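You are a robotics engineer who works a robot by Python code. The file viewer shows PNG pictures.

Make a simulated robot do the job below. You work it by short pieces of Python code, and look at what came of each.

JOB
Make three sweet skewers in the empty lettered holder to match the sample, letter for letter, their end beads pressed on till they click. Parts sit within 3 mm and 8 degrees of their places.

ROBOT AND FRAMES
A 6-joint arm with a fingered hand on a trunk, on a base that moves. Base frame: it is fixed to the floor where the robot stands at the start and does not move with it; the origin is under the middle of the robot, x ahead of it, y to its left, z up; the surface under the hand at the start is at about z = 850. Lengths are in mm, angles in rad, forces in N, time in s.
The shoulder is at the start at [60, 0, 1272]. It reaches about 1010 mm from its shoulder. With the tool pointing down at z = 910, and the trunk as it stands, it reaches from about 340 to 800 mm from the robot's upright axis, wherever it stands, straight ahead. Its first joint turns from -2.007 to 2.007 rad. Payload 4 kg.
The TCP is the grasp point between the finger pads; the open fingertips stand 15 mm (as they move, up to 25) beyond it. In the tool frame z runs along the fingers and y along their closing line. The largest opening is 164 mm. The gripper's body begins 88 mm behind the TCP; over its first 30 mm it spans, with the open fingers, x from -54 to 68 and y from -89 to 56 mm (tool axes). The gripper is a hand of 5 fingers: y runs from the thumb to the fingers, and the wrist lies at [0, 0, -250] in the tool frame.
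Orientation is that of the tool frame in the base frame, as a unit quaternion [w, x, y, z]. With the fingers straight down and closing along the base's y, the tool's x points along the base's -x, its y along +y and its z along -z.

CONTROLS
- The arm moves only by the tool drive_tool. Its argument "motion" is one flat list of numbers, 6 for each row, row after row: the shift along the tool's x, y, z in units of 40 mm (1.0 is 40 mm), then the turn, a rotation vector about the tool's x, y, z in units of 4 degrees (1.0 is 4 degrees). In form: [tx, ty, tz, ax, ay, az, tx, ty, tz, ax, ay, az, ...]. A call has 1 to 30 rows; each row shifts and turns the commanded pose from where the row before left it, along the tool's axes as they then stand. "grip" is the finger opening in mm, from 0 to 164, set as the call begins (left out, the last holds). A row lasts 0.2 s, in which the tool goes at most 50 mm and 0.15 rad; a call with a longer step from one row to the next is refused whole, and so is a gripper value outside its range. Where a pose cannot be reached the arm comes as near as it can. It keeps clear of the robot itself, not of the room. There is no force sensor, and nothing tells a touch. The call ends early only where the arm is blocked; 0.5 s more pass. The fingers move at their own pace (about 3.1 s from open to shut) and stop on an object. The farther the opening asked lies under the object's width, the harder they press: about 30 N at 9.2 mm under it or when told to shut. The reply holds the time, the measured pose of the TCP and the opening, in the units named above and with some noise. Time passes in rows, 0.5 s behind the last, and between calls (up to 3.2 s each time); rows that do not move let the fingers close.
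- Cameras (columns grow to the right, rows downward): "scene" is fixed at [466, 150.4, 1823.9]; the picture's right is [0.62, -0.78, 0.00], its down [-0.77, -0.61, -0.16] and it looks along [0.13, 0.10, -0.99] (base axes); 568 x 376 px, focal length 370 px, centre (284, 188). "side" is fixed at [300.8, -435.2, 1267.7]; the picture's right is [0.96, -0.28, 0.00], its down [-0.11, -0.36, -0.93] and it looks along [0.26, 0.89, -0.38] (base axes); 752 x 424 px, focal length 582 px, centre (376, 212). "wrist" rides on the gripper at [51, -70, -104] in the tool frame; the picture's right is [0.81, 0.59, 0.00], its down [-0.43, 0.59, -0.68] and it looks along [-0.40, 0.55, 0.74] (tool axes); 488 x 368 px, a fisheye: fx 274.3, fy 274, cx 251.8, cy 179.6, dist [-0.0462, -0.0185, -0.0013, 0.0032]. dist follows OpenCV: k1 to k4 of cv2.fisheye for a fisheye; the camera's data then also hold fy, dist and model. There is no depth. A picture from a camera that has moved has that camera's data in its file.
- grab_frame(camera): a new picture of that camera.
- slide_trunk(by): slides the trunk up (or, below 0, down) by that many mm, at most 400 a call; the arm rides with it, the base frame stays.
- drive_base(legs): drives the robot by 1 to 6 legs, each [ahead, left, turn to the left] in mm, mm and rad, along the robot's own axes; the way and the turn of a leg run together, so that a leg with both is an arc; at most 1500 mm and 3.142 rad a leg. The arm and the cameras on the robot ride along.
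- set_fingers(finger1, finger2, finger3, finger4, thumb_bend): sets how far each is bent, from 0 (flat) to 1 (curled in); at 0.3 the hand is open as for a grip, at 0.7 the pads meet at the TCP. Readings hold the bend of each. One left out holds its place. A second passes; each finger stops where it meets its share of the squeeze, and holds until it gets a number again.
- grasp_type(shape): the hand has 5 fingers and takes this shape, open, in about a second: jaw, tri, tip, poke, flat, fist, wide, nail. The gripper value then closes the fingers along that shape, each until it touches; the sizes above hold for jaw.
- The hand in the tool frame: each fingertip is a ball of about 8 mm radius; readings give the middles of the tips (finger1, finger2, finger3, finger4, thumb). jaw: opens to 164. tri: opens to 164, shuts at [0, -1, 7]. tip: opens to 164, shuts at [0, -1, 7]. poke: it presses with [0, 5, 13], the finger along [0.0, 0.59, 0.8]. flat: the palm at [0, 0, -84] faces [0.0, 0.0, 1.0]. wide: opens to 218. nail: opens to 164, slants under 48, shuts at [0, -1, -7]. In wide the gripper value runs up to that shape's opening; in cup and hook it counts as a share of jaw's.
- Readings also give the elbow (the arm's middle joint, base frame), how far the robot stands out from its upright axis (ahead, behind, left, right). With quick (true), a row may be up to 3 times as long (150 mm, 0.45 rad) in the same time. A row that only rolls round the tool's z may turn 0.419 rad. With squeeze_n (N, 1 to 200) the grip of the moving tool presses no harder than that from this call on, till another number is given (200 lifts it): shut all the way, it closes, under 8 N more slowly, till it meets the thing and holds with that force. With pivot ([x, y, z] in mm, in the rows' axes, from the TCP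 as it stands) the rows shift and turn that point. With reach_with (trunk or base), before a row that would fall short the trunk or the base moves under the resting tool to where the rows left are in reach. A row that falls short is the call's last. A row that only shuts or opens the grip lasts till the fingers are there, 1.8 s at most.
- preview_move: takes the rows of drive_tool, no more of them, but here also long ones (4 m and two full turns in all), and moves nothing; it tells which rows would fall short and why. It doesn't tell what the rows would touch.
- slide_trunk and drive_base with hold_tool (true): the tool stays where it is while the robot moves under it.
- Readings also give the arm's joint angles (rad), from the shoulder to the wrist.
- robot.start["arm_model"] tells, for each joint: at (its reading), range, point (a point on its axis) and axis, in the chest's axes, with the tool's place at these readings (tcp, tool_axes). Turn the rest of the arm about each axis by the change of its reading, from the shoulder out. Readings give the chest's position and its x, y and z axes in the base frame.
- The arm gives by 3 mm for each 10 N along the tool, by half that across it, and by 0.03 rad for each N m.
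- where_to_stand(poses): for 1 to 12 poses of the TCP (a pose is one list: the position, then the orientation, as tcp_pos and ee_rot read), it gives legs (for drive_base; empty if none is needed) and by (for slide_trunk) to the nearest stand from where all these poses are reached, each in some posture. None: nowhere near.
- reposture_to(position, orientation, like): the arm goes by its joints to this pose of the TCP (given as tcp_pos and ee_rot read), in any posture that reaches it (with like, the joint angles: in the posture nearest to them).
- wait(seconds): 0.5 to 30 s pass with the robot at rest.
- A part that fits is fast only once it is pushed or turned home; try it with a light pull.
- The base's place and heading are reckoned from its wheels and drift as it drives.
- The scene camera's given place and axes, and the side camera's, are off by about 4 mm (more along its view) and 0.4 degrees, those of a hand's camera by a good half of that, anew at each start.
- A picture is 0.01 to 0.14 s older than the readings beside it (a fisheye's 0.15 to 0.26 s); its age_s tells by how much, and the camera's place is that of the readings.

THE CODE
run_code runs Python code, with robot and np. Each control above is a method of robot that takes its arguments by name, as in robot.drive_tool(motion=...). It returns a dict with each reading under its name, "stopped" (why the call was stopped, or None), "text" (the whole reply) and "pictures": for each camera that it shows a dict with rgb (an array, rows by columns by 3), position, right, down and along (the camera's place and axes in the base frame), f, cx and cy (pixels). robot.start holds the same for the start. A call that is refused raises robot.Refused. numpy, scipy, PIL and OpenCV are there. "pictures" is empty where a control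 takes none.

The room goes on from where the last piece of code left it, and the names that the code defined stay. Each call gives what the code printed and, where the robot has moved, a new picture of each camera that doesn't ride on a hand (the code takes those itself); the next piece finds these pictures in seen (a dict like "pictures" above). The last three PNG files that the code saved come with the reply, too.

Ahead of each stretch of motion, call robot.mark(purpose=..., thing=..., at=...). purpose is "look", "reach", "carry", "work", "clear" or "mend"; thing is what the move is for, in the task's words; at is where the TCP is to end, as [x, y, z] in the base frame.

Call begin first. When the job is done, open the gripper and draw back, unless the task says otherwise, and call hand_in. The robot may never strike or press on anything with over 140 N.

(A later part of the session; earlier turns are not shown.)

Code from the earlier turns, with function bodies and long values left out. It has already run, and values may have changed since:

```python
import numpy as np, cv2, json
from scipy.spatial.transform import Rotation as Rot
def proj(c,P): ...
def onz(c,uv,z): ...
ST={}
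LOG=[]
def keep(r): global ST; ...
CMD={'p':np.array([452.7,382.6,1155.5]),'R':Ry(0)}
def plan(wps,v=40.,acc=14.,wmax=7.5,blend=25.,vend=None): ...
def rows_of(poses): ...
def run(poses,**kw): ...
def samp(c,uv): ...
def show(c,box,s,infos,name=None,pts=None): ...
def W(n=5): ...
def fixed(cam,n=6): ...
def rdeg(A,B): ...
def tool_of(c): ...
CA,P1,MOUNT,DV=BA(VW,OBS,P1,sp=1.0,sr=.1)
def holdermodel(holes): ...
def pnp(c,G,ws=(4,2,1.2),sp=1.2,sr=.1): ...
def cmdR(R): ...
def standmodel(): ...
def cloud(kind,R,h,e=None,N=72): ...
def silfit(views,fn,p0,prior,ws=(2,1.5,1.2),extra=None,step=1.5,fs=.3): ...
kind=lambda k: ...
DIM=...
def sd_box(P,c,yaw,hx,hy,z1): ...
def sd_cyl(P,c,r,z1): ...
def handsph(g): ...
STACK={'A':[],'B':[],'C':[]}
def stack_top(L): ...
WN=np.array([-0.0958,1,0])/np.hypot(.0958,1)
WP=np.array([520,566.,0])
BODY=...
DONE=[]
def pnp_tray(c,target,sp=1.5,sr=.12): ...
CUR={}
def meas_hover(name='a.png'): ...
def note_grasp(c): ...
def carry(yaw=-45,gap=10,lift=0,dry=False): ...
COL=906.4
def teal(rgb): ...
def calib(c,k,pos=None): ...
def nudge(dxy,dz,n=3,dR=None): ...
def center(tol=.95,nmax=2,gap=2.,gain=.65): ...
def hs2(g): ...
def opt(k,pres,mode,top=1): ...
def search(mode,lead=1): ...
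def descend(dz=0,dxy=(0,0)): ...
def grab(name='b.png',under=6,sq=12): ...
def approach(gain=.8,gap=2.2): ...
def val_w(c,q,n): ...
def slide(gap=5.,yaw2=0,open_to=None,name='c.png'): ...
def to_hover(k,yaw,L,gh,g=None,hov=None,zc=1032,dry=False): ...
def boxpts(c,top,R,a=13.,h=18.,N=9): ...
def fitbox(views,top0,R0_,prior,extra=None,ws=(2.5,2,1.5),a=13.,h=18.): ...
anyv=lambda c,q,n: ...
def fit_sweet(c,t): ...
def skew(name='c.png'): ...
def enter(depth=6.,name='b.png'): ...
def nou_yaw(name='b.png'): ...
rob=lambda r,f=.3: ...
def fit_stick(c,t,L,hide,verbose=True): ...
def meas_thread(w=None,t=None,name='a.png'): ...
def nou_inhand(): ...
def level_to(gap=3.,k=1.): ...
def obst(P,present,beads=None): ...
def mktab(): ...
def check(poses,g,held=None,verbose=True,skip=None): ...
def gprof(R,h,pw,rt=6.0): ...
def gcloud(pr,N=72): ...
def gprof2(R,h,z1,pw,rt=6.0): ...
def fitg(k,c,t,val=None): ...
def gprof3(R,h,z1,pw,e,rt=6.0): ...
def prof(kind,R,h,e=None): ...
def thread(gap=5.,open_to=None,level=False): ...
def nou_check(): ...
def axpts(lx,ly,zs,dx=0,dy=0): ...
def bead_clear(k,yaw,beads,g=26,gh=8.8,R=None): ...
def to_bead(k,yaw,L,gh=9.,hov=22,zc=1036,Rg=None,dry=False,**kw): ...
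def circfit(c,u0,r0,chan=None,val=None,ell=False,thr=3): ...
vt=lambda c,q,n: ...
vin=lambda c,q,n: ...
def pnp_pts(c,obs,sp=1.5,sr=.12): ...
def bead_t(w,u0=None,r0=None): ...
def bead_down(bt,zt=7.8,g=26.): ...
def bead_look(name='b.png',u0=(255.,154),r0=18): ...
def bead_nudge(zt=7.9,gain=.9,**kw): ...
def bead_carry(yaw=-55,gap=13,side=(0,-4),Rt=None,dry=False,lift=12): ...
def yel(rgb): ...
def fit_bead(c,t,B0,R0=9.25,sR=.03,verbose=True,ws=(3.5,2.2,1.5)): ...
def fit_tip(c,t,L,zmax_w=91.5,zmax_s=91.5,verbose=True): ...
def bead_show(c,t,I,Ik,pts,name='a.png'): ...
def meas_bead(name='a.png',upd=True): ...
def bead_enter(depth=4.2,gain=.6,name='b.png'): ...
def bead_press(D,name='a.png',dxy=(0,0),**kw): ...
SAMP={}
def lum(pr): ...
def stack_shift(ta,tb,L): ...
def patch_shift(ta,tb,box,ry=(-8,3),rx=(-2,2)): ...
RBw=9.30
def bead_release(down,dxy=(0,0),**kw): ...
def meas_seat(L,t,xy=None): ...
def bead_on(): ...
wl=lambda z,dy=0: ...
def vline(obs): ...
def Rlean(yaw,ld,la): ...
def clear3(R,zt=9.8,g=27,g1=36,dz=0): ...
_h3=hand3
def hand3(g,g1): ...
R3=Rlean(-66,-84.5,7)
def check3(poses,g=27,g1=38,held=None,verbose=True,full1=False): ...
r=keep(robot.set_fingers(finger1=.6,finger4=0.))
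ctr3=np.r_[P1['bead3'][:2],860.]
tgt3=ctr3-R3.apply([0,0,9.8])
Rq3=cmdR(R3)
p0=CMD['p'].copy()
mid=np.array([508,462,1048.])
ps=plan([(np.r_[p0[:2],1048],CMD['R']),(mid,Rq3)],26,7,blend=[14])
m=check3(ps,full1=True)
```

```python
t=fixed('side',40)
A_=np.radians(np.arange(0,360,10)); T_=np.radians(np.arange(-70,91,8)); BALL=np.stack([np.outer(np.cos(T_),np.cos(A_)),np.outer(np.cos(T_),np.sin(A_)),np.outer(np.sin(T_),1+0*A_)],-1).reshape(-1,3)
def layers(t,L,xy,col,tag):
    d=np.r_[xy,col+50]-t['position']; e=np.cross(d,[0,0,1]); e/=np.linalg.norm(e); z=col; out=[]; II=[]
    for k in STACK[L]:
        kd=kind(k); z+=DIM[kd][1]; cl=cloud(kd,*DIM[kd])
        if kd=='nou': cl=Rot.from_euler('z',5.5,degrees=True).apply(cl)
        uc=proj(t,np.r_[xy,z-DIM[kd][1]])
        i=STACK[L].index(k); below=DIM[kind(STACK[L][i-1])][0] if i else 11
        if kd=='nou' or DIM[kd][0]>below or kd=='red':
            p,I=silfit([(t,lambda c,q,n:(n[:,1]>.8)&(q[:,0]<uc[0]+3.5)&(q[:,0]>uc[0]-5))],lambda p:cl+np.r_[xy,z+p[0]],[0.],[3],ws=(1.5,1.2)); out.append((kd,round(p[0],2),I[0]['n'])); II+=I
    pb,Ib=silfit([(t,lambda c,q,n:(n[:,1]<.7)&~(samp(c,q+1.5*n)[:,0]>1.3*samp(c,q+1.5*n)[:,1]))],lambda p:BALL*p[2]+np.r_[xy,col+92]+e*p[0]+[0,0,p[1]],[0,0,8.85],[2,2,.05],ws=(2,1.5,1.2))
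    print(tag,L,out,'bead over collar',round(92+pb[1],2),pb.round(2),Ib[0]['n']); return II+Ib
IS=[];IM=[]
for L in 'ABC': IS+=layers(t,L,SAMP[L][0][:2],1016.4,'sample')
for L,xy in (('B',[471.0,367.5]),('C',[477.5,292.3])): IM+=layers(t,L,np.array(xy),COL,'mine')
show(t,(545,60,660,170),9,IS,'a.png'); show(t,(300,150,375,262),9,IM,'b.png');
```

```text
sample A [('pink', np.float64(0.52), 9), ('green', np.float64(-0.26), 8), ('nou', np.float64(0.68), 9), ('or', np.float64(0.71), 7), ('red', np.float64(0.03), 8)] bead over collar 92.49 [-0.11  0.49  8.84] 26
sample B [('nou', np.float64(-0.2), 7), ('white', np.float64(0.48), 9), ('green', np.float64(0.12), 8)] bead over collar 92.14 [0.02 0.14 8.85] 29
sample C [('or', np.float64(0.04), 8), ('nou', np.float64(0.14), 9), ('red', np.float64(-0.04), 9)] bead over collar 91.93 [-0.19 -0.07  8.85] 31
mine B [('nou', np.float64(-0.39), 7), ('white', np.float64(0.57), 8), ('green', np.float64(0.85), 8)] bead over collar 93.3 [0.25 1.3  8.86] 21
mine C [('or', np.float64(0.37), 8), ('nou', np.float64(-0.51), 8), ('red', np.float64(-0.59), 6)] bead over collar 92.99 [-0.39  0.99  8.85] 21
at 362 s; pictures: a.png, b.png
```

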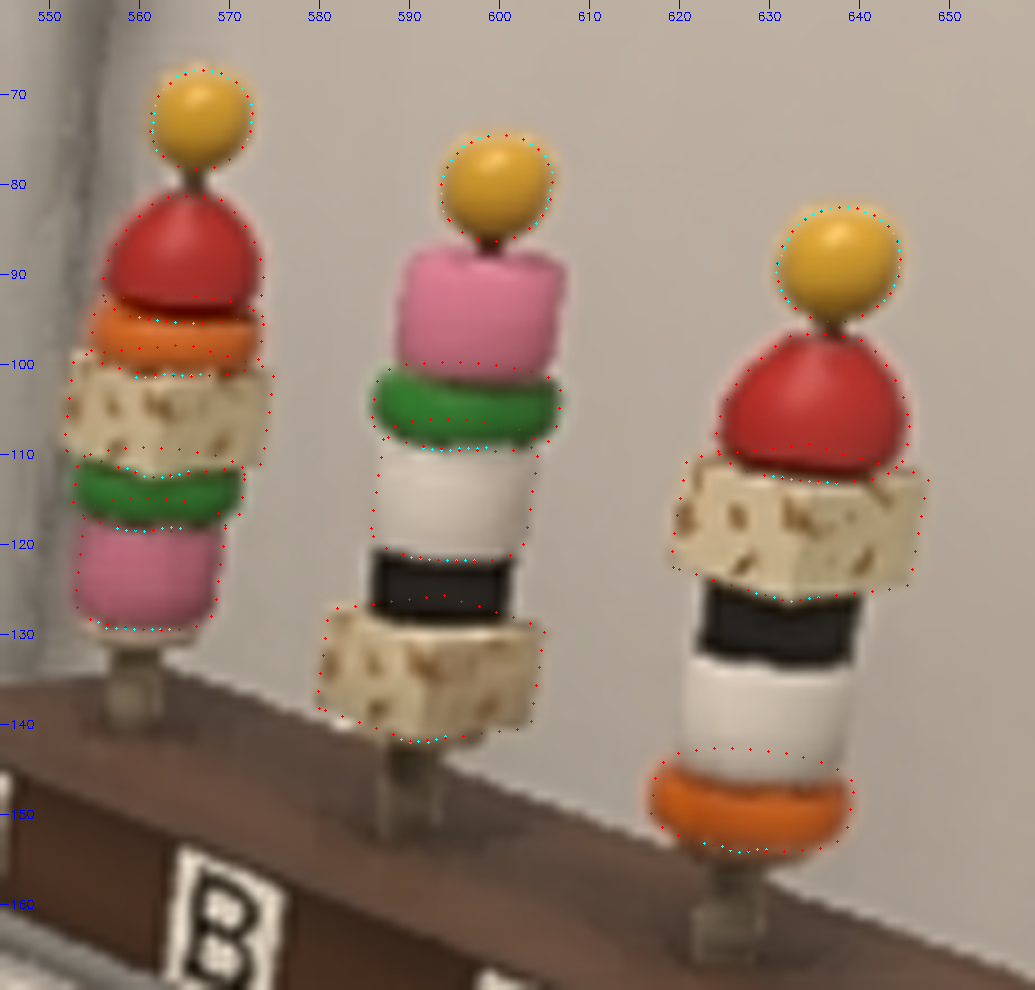

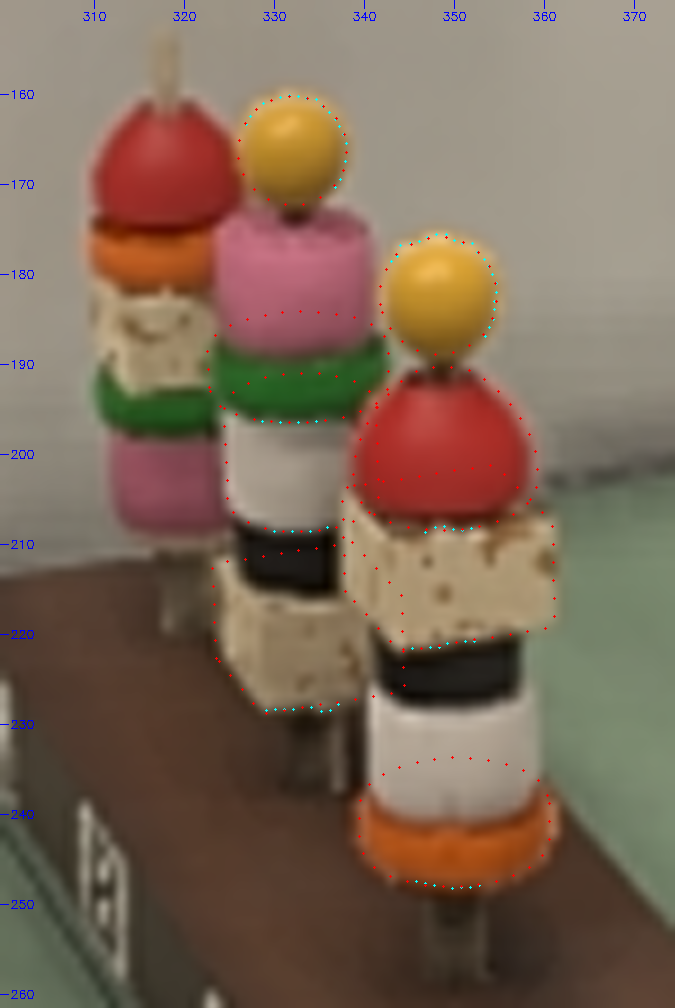

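```python
q=tgt3+[0,0,21]-np.array([-.8,1.5,1.8]); p0=CMD['p'].copy()
ps=plan([(np.r_[p0[:2]+(q-p0)[:2]*np.array([1.3,.8]),1035],Rq3),(q+[0,-1,55],Rq3),(q,Rq3)],26,6,blend=[22,25]); m=check3(ps,g1=42); print(len(ps),np.array([p for p,_ in ps]).round(0).tolist())
pv=robot.preview_move(motion=rows_of(ps)); print(pv['text'][:400])
if m>4:
    run(ps+[ps[-1]]*2); print(ST['bend'],ST['fingertips'])
    w=W(10); show(w,(0,0,488,368),2.5,[],'a.png',pts=proj(w,np.vstack([ctr3,wl(851.4)[5:13]])))
```

```text
clear {'skA': 13, 'holder': 11, 'wall': 11}
12 [[509.0, 465.0, 1047.0], [511.0, 473.0, 1045.0], [514.0, 487.0, 1041.0], [517.0, 503.0, 1030.0], [518.0, 509.0, 1007.0], [517.0, 512.0, 983.0], [516.0, 514.0, 959.0], [516.0, 516.0, 935.0], [516.0, 517.0, 915.0], [516.0, 517.0, 901.0], [516.0, 517.0, 892.0], [516.0, 517.0, 889.0]]
every row is in reach
fingertips at the last pose, as now bent (base frame): [[490.0, 550.0, 881.0], [528.0, 537.0, 886.0], [538.0, 514.0, 882.0], [529.0, 400.0, 886.0], [498.0, 510.0, 883.0]]
rows 14 t 365.4 tcp [520.3, 518.9, 890.0] err [4.421 1.755 1.073] rot err [-0.084  0.276  0.202] gap 15.4 stopped None
[0.59, 0.64, 0.63, 0.0, 0.63] [[28.0, -9.3, 6.9], [12.0, 16.8, 6.1], [-13.1, 17.0, 7.1], [-112.2, -37.5, -11.4], [0.4, -21.3, 5.8]]
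at 365 s; pictures: scene, side, a.png
```

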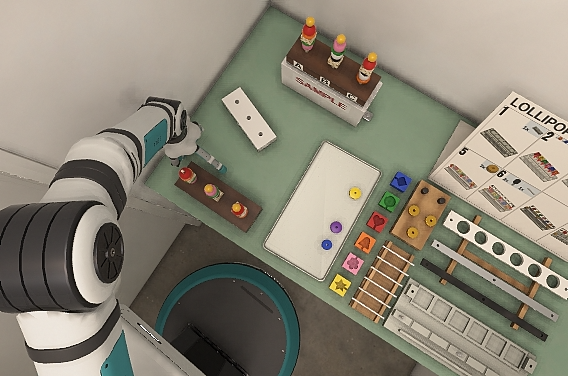

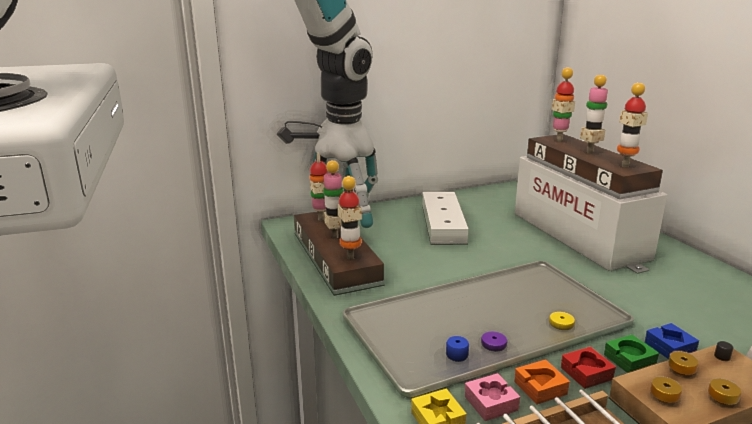

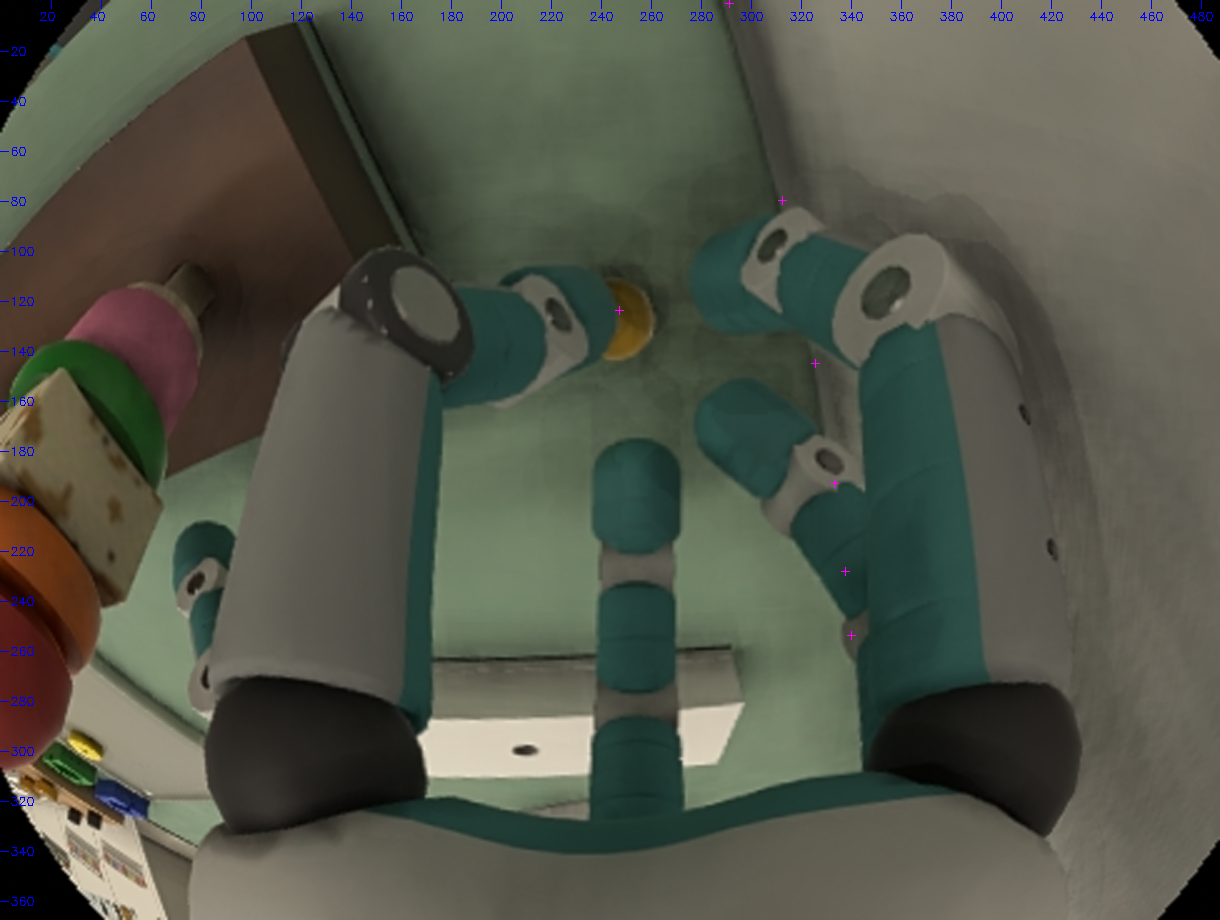

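```python
c=pnp(w,holdermodel([]),ws=(6,4,2,1.2),sp=2.5); tp,tR=tool_of(c)
o,dt,al,I,p=bead_t(c,np.array([246.,127]),15.5); print(p,I['n'],I['N'])
B=onz(c,p[:2],860.); print('B',B.round(2),'map',ctr3,'in tool',tR.inv().apply(B-tp).round(2),'by size',(o+dt*RBw/np.sin(al)).round(2),'map in tool',tR.inv().apply(ctr3-tp).round(2),'E',(tp-CMD['p']).round(1),rdeg(tR,R3))
show(c,(0,0,330,220),4,[c['I'],I],'a.png',pts=proj(c,ctr3[None])); print(ST['joint angles'],ST['elbow'])
```

```text
pnp [ 1.01 -2.93  0.63  0.01  0.02 -0.02] inl 28 / 28 med 0.05
[244.943 127.618  15.95    0.   ] 33 33
B [514.42 519.75 860.  ] map [514.964 519.834 860.   ] in tool [-3.94 -4.63 29.13] by size [-4.15 -4.52 29.49] map in tool [-4.09 -4.09 29.14] E [1.5 4.5 0.6] [ 0.111  0.026 -0.063]
[-0.724, 0.92, 0.0, 1.634, 0.201, 0.52, 0.138] [327.2, 312.6, 1454.6]
at 365 s; pictures: a.png
```

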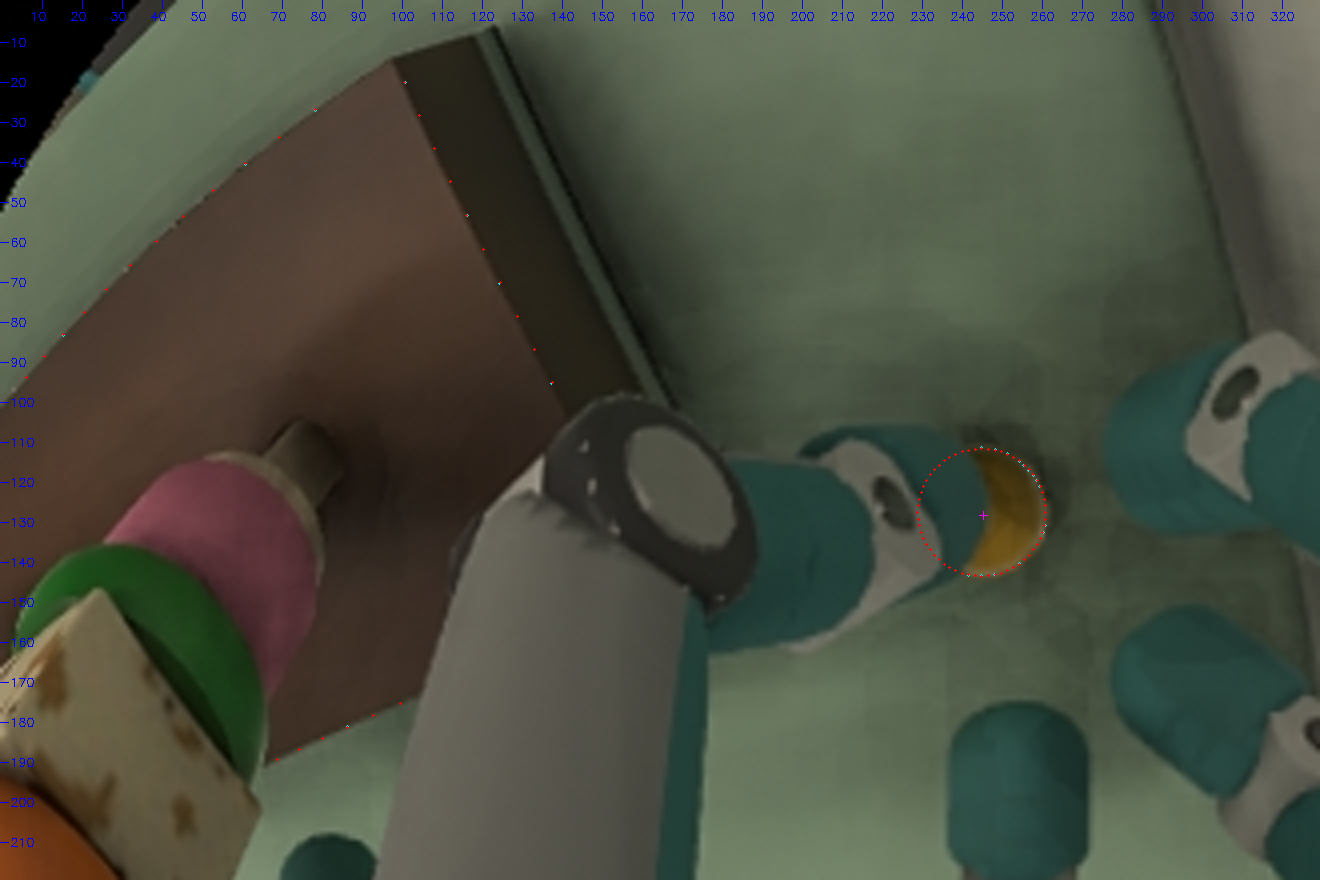

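```python
GCB=np.array([-1.8,1.8,0.]); CUR['tR']=tR
bead_down(np.array([-4.05,-4.5,29.3]),zt=9.7,g=None); bead_look(); print(ST['fingertips'])
c=pnp(CUR['w'],holdermodel([]),ws=(6,4,2,1.2),sp=2.5); tp,tR=tool_of(c); B=onz(c,CUR['px'][:2],860.); print('B',B.round(2),'in tool',tR.inv().apply(B-tp).round(2),rdeg(tR,R3))
```

```text
dv [ -5.09  -2.15 -19.96]
rows 6 t 366.8 tcp [512.1, 514.2, 870.5] err [ 1.309 -0.796  1.533] rot err [-0.192  0.183 -0.027] gap 15.3 stopped None
bead in tool [-2.92  6.07 14.32] px [257.54 154.19  16.92  -0.  ] 50 52 at z=7.8: [-0.12  1.95  7.8 ] from reading [ 0.1  4.1 11.2]
[[27.0, -8.1, 6.7], [12.0, 16.8, 6.1], [-13.1, 17.0, 7.1], [-112.2, -37.5, -11.4], [0.4, -21.3, 5.8]]
pnp [ 1.28 -1.41  0.63  0.    0.    0.  ] inl 23 / 23 med 0.1
B [514.34 519.82 860.  ] in tool [-1.02  3.27  9.89] [-0.049 -0.07  -0.11 ]
at 367 s; pictures: scene, side, b.png
```

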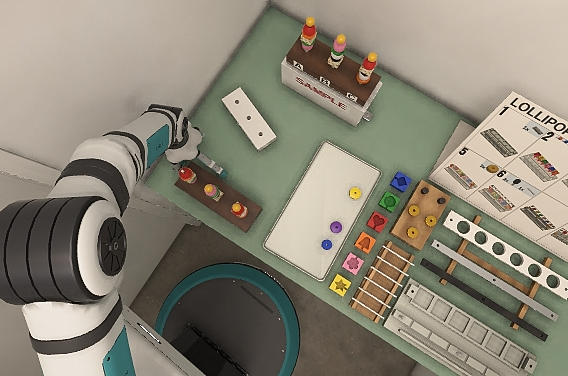

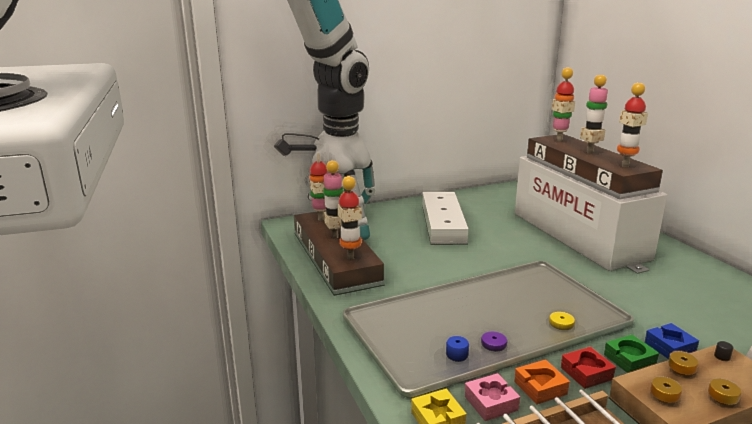

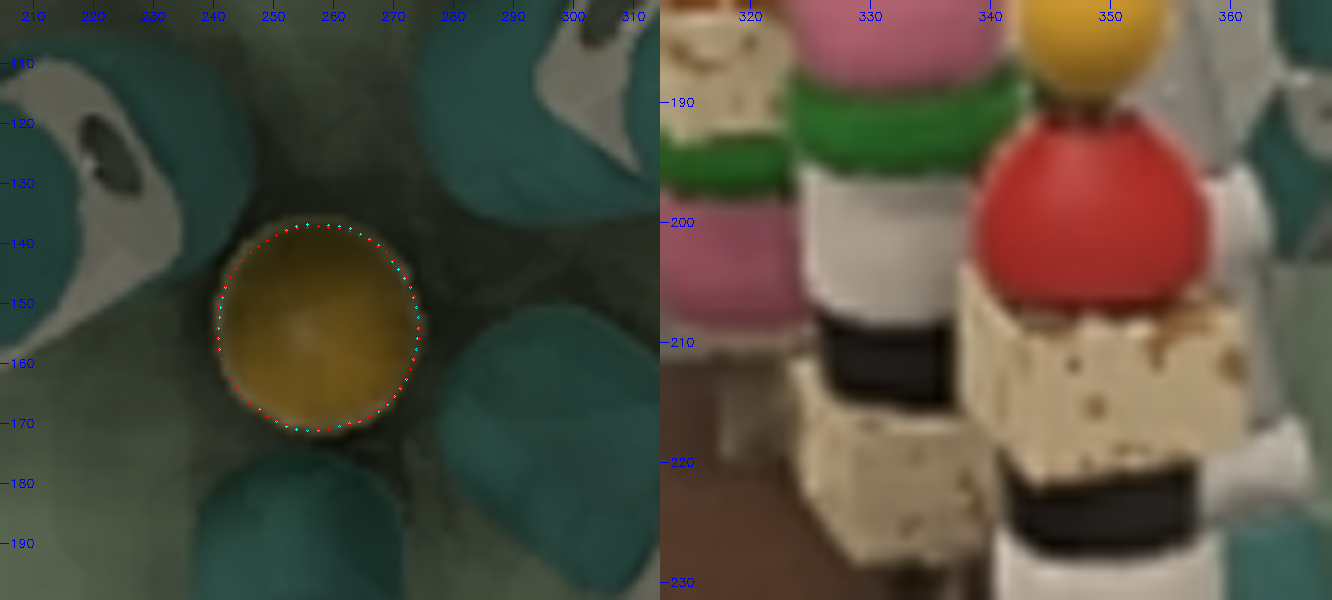

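```python
dv=tR.apply(tR.inv().apply(B-tp)-GCB-[0,0,9.8])*.85; print(dv); run([(CMD['p']+dv,CMD['R'])]*3); bead_look()
c=pnp(CUR['w'],holdermodel([]),ws=(6,4,2,1.2),sp=2.5); tp,tR=tool_of(c); B=onz(c,CUR['px'][:2],860.); bt3=tR.inv().apply(B-tp); print('B',B.round(2),'in tool',bt3.round(2),rdeg(tR,R3))
```

```text
[0.875 1.112 0.046]
rows 3 t 367.5 tcp [512.3, 514.6, 870.3] err [ 0.634 -1.508  1.287] rot err [-0.192  0.183 -0.027] gap 15.3 stopped None
bead in tool [-3.49  5.47 14.01] px [256.09 154.31  16.95  -0.  ] 40 49 at z=7.8: [-0.78  1.57  7.8 ] from reading [-0.2  3.7 10.9]
pnp [ 1.47 -1.44  1.01 -0.    0.    0.01] inl 24 / 24 med 0.08
B [514.25 519.74 860.  ] in tool [-1.41  2.47  9.24] [-0.052 -0.078 -0.112]
at 368 s; pictures: scene, side, b.png
```

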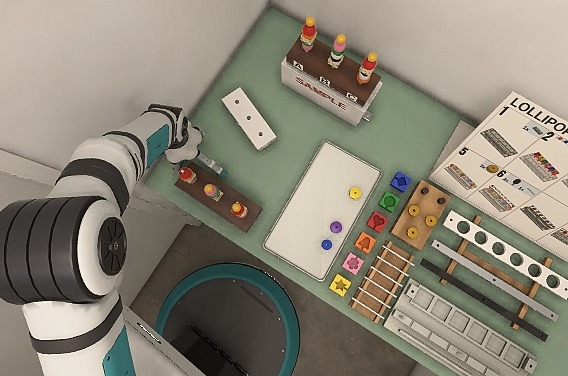

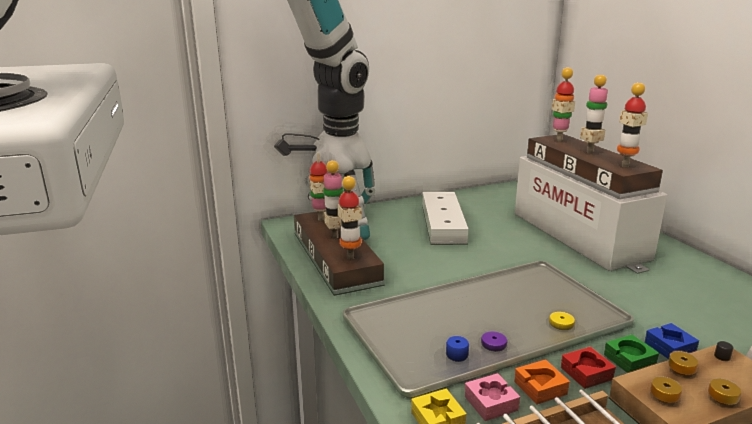

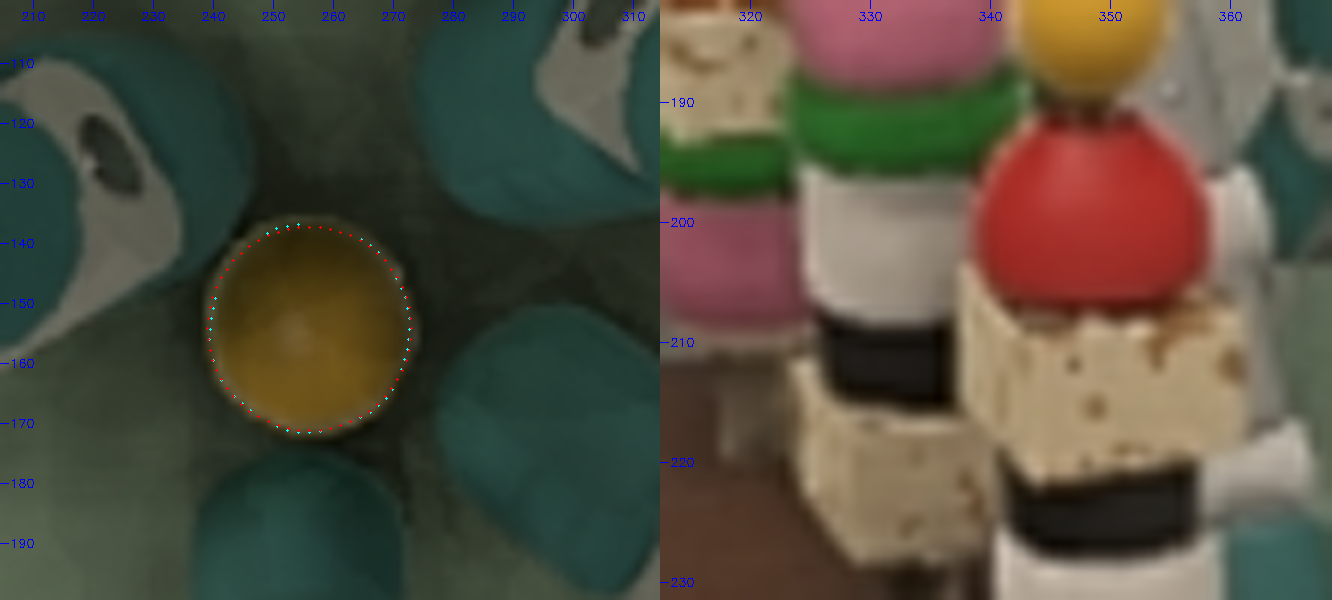

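```python
r=keep(robot.set_fingers(finger2=.7,finger3=.7,thumb_bend=.7)); print(r['time'],r['bend'],r['fingertips'],r['finger_gap']); print(r['text'][:300])
bead_look(); CUR['w0']=CUR['w']
```

```text
368.8 [0.6, 0.65, 0.65, 0.0, 0.7] [[27.0, -8.1, 6.7], [10.0, 13.9, 9.3], [-8.1, 13.6, 8.9], [-111.9, -37.2, -9.3], [0.1, -11.6, 9.0]] 12.6
time: 368.8
tcp_pos: [513.2, 515.9, 872.2]
ee_rot: [-0.036, 0.545, 0.836, 0.048]
finger_gap: 12.6
shape: fingers
bend: [0.6, 0.65, 0.65, 0.0, 0.7]
fingertips: [[27.0, -8.1, 6.7], [10.0, 13.9, 9.3], [-8.1, 13.6, 8.9], [-111.9, -37.2, -9.3], [0.1, -11.6, 9.0]]
joint angles: [-0.728, 0.951, 0.0, 1.637,
bead in tool [-3.5   6.45 14.76] px [257.08 154.63  16.83   0.  ] 20 21 at z=7.8: [-0.48  2.04  7.8 ] from reading [-0.4  2.6 12.9]
at 369 s; pictures: scene, side, b.png
```

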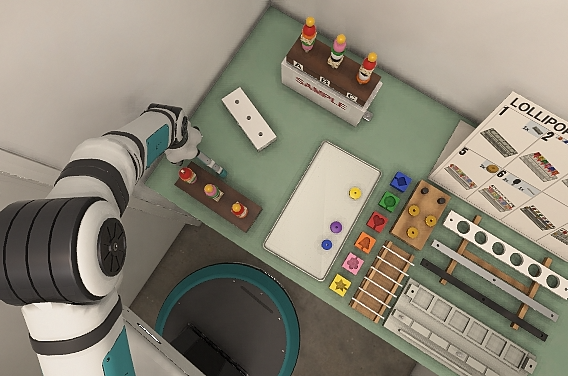

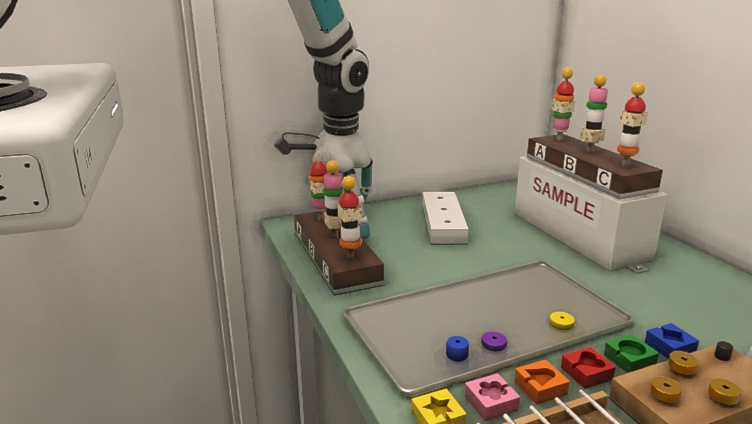

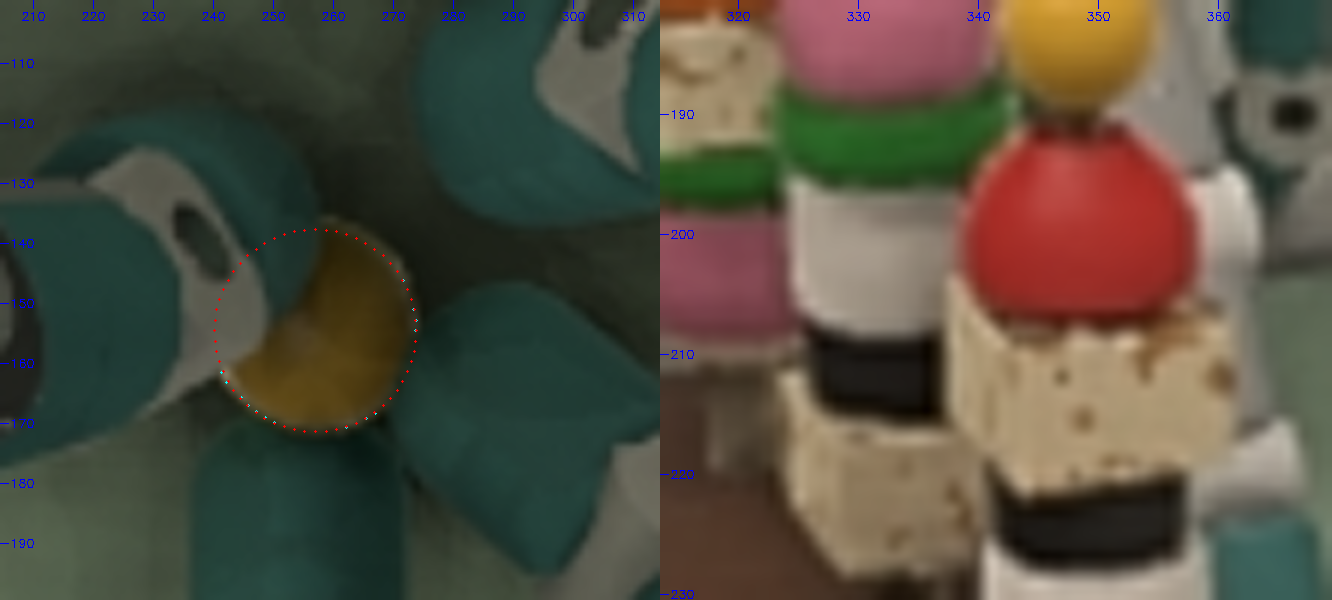

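```python
r=keep(robot.wait(seconds=.5)); print(r['time'],r['bend'],r['fingertips'],r['finger_gap'],r['tcp_pos']); bead_look()
c=pnp(CUR['w'],holdermodel([]),ws=(6,4,2,1.2),sp=2.5); tp,tR=tool_of(c); B=onz(c,CUR['px'][:2],860.); bt3=tR.inv().apply(B-tp); print('B',B.round(2),'in tool',bt3.round(2),rdeg(tR,R3),tp)
```

```text
369.3 [0.6, 0.64, 0.64, 0.0, 0.7] [[27.0, -8.1, 6.7], [10.3, 13.9, 9.8], [-8.9, 13.8, 10.7], [-112.3, -37.6, -10.5], [0.0, -10.0, 8.8]] 12.5 [513.3, 516.1, 873.1]
bead in tool [-3.37  8.78 17.45] px [259.6  154.3   16.46   0.  ] 15 15 at z=7.8: [0.7  2.63 7.8 ] from reading [-0.6  3.3 12.6]
pnp [ 1.56 -0.81  0.13  0.01  0.01 -0.  ] inl 34 / 34 med 0.06
B [517.   521.89 860.  ] in tool [-1.17  5.45 12.22] [ 0.052 -0.1   -0.13 ] [511.656 519.258 872.041]
at 369 s; pictures: scene, side, b.png
```

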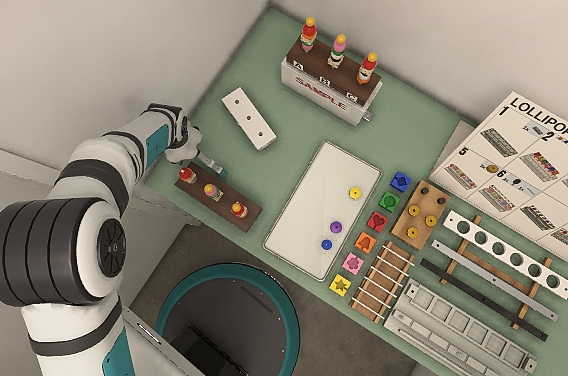

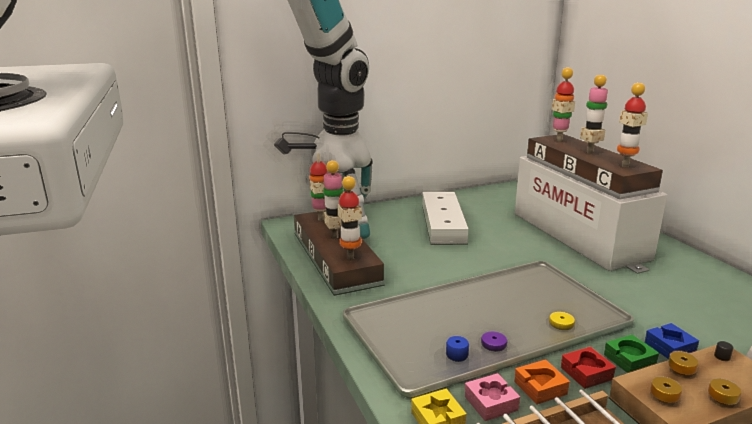

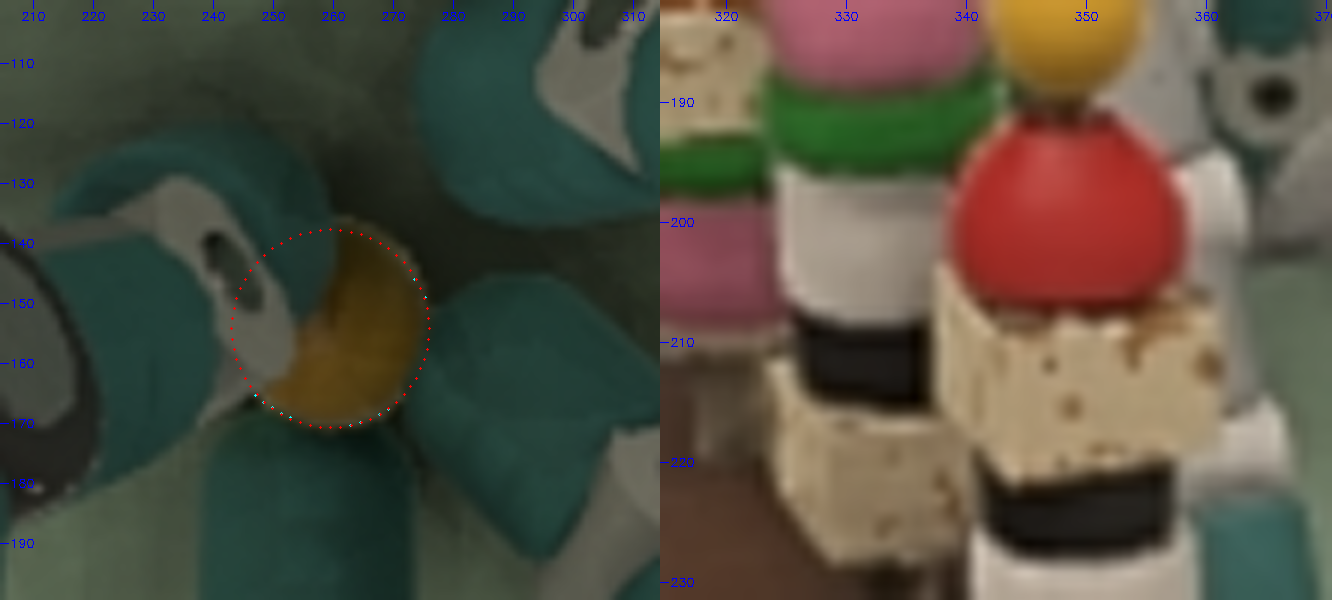

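```python
robot.mark(purpose='carry',thing='end bead for A',at=[464.5,443,1010])
p0=CMD['p'].copy(); run([(p0+[0,-z*.1,z],CMD['R']) for z in (4,10,16,20,20)]); px0=CUR['px'].copy(); bead_look(u0=(259,154)); print(CUR['px']-px0,ST['bend'],ST['fingertips'])
```

```text
rows 5 t 370.5 tcp [512.9, 512.9, 889.8] err [ 1.234 -1.208  0.787] rot err [-0.129  0.278 -0.021] gap 12.2 stopped None
bead in tool [-1.08  4.24 10.87] px [258.48 154.3   17.4    0.  ] 1 1 at z=7.8: [0.23 2.29 7.8 ] from reading [-0.5  3.3 30. ]
[-1.126  0.005  0.935 -0.   ] [0.6, 0.67, 0.67, 0.0, 0.69] [[27.0, -8.1, 6.7], [9.3, 8.6, 7.8], [-7.2, 9.9, 8.2], [-112.3, -37.6, -10.5], [-0.9, -8.8, 6.0]]
at 371 s; pictures: scene, side, b.png
```

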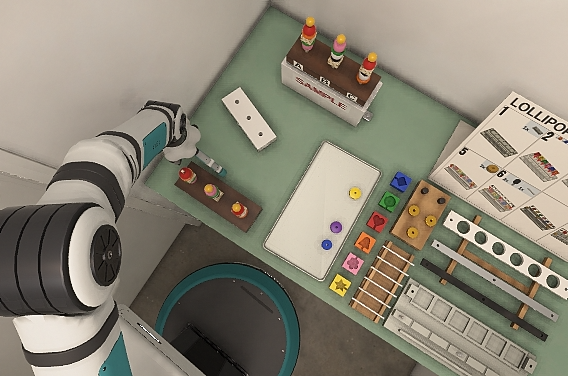

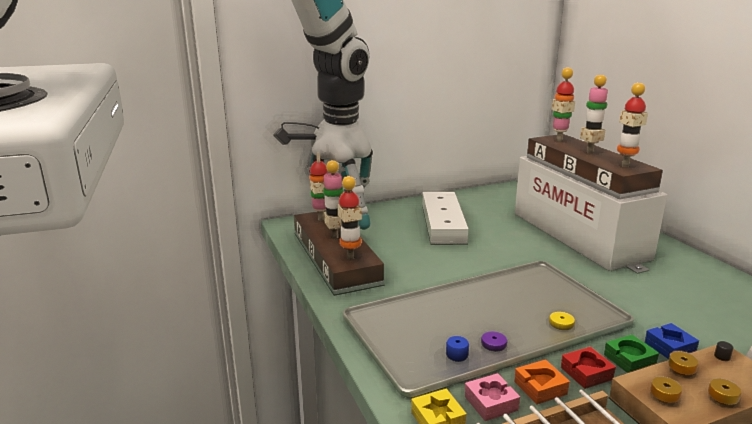

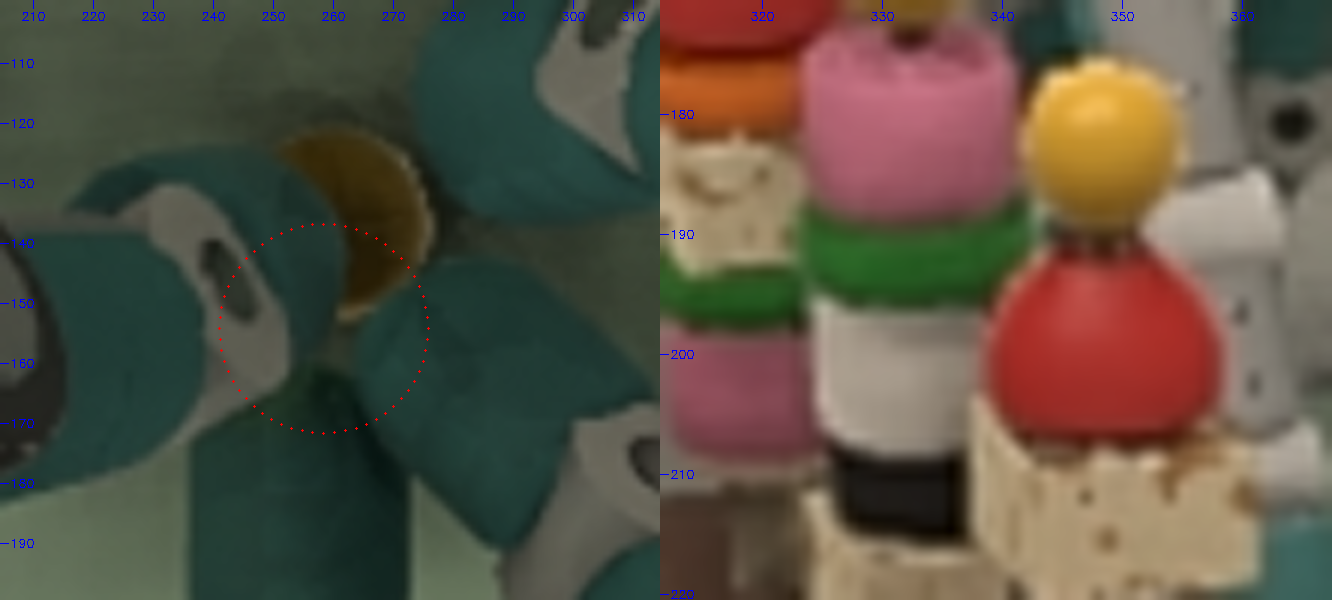

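```python
robot.mark(purpose='mend',thing='end bead for A',at=(tgt3+[2.5,2,0]).round(1).tolist())
r=keep(robot.set_fingers(finger2=.63,finger3=.63,thumb_bend=.63)); print(r['time'],r['bend'],r['fingertips'],r['finger_gap'],r['tcp_pos'])
w=W(24); c=pnp(w,holdermodel([]),ws=(6,4,2,1.2),sp=2.5); tp,tR=tool_of(c)
o,dt,al,I,p=bead_t(c,np.array([261.,137]),16); B=onz(c,p[:2],860.); print(p,I['n'],I['N'],'B',B.round(2),'in tool',tR.inv().apply(B-tp).round(2))
c2=dict(c); c2['rgb']=np.clip(w['f32']*2.,0,255).astype(np.uint8); show(c2,(220,100,310,185),11,[I],'a.png');
```

```text
371.8 [0.6, 0.62, 0.63, 0.0, 0.63] [[27.0, -8.1, 6.7], [13.6, 17.8, 8.1], [-13.3, 18.2, 8.2], [-112.3, -37.6, -10.5], [-0.1, -22.2, 5.4]] 15.7 [512.9, 513.0, 889.7]
pnp [ 1.26 -0.97  0.01  0.01  0.01 -0.02] inl 28 / 29 med 0.05
[261.107 136.826  15.516  -0.   ] 42 43 B [517.29 522.81 860.  ] in tool [-0.3   6.41 29.66]
at 372 s; pictures: scene, side, a.png
```

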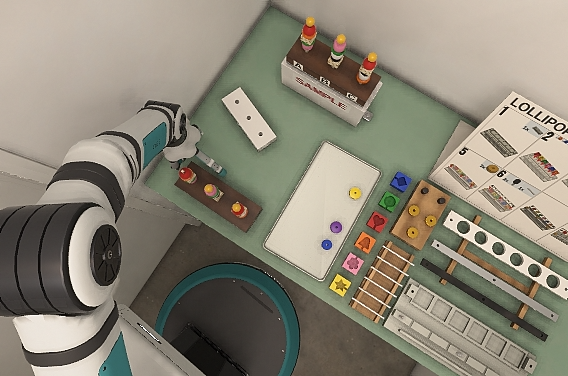

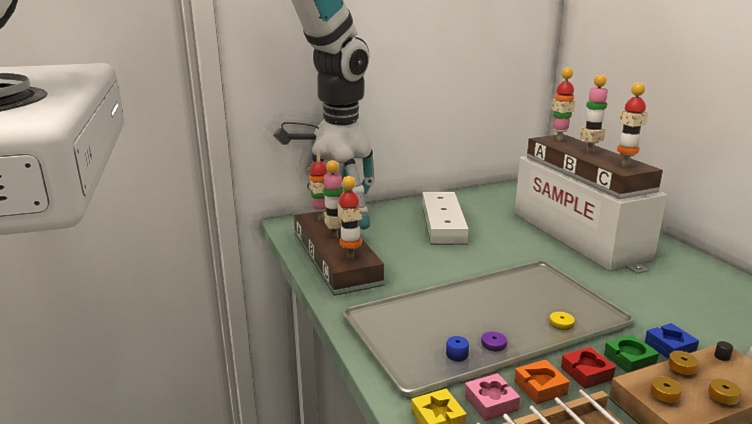

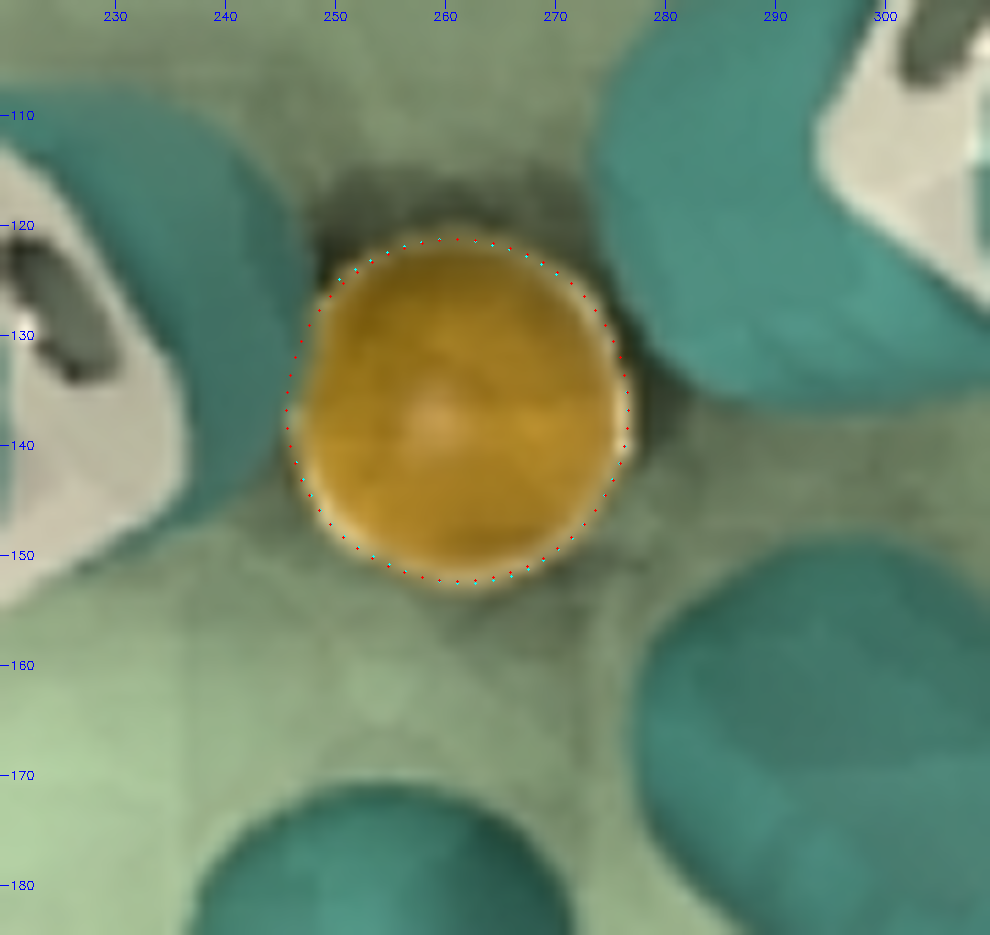

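```python
P1['bead3']=np.r_[B[:2],860.]; print(clear3(R3,g1=40)); CUR['tR']=tR; GCB=np.array([-1.4,2.2,0.])
bead_down(tR.inv().apply(B-tp),zt=10.2,g=None)
def look3():
    bead_look(); c=pnp(CUR['w'],holdermodel([]),ws=(6,4,2,1.2),sp=2.5); tp,tR=tool_of(c); B=onz(c,CUR['px'][:2],860.); bt=tR.inv().apply(B-tp)
    print('B',B.round(2),'in tool',bt.round(2),'tp',tp.round(2),ST['bend'],ST['fingertips']); CUR.update(tR=tR,bt=bt,tp=tp); return bt
look3();
```

```text
{'holder': (13.3, 30), 'stand': (97.7, 28), 'wall': (0.9, 26), 'skA': (18.1, 43), 'skB': (42.5, 28), 'skC': (96.5, 28), 'table': (2.0, 14)}
dv [  3.22   4.97 -19.04]
rows 6 t 373.5 tcp [516.0, 517.9, 870.2] err [ 1.116 -1.179  0.224] rot err [0.049 0.26  0.308] gap 16.4 stopped None
bead in tool [-2.53  4.38 14.05] px [256.36 152.16  17.05  -0.  ] 48 52 at z=7.8: [0.15 0.51 7.8 ] from reading [ 0.8  4.1 12.3]
pnp [-1.4   0.37  2.19 -0.    0.   -0.01] inl 17 / 17 med 0.05
B [517.69 518.66 860.  ] in tool [-0.99  2.16 10.47] tp [515.44 517.34 870.41] [0.6, 0.63, 0.63, 0.0, 0.62] [[28.3, -8.7, 6.4], [12.6, 18.4, 6.3], [-13.0, 18.1, 7.2], [-112.3, -37.6, -10.5], [-0.1, -22.2, 5.4]]
at 373 s; pictures: scene, side, b.png
```

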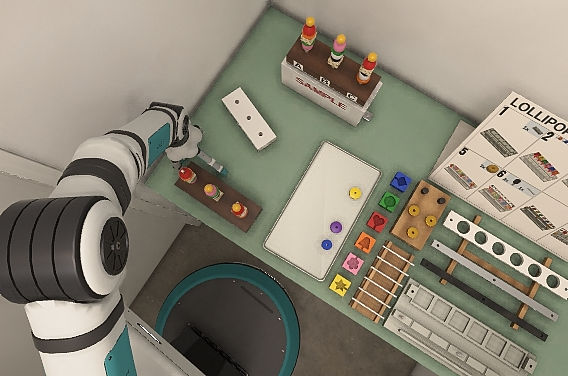

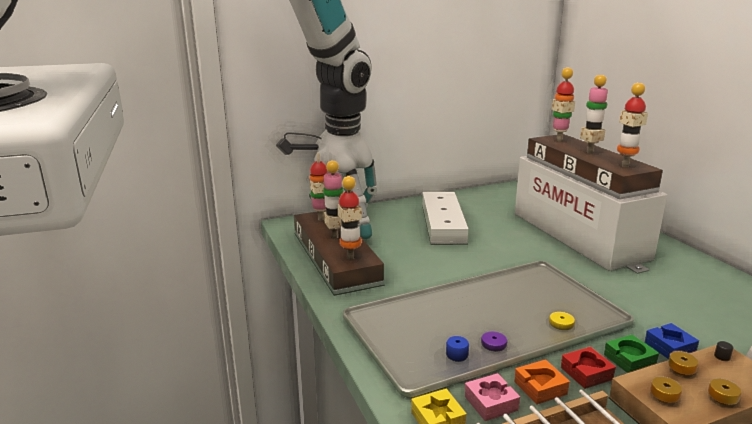

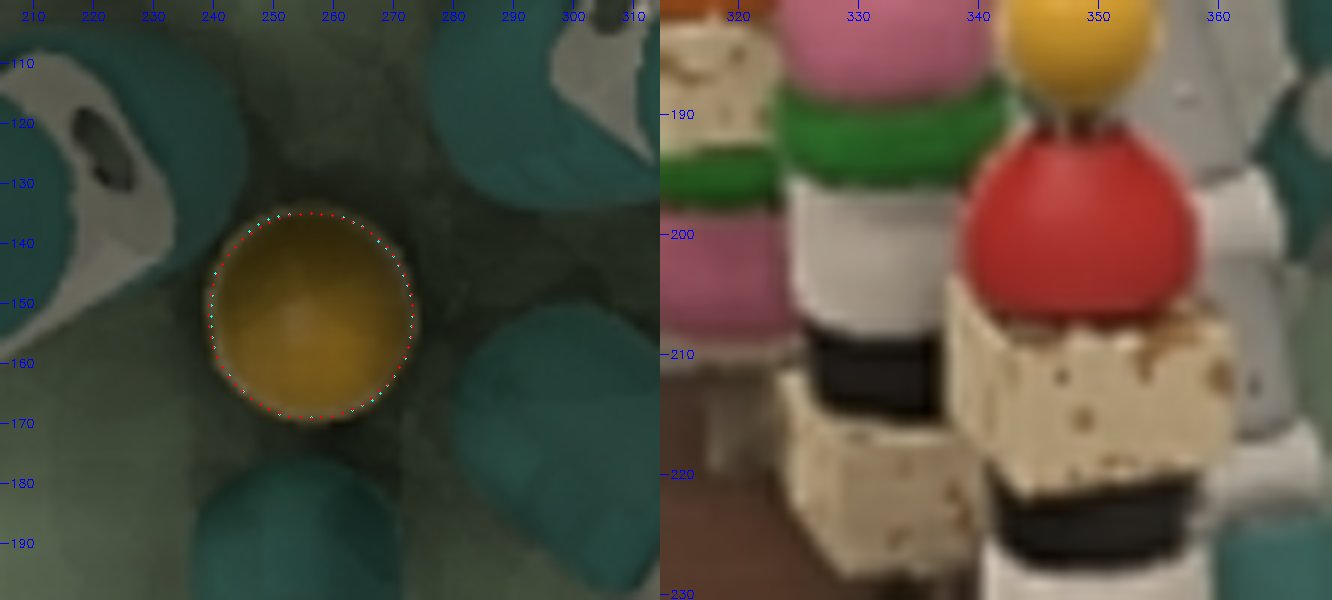

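```python
r=keep(robot.set_fingers(finger2=.664,finger3=.664,thumb_bend=.664)); print(r['time'],r['bend'],r['fingertips'],r['finger_gap'],r['tcp_pos']); look3();
```

```text
374.4 [0.61, 0.65, 0.66, 0.0, 0.65] [[25.7, -6.0, 6.0], [9.5, 14.1, 7.0], [-9.6, 12.7, 7.0], [-112.3, -37.6, -10.5], [-0.4, -15.6, 6.5]] 12.9 [516.0, 518.4, 870.0]
bead in tool [-3.87  5.7  15.04] px [255.74 153.75  16.84  -0.  ] 22 24 at z=7.8: [-0.72  1.17  7.8 ] from reading [-0.7  4.1 11.3]
pnp [ 1.85 -0.18  1.72  0.    0.01 -0.  ] inl 28 / 28 med 0.06
B [517.69 522.89 860.  ] in tool [-1.69  2.56 10.03] tp [514.78 522.12 870.05] [0.61, 0.65, 0.66, 0.0, 0.65] [[25.7, -6.0, 6.0], [9.5, 14.1, 7.0], [-9.6, 12.7, 7.0], [-112.3, -37.6, -10.5], [-0.4, -15.6, 6.5]]
at 374 s; pictures: scene, side, b.png
```

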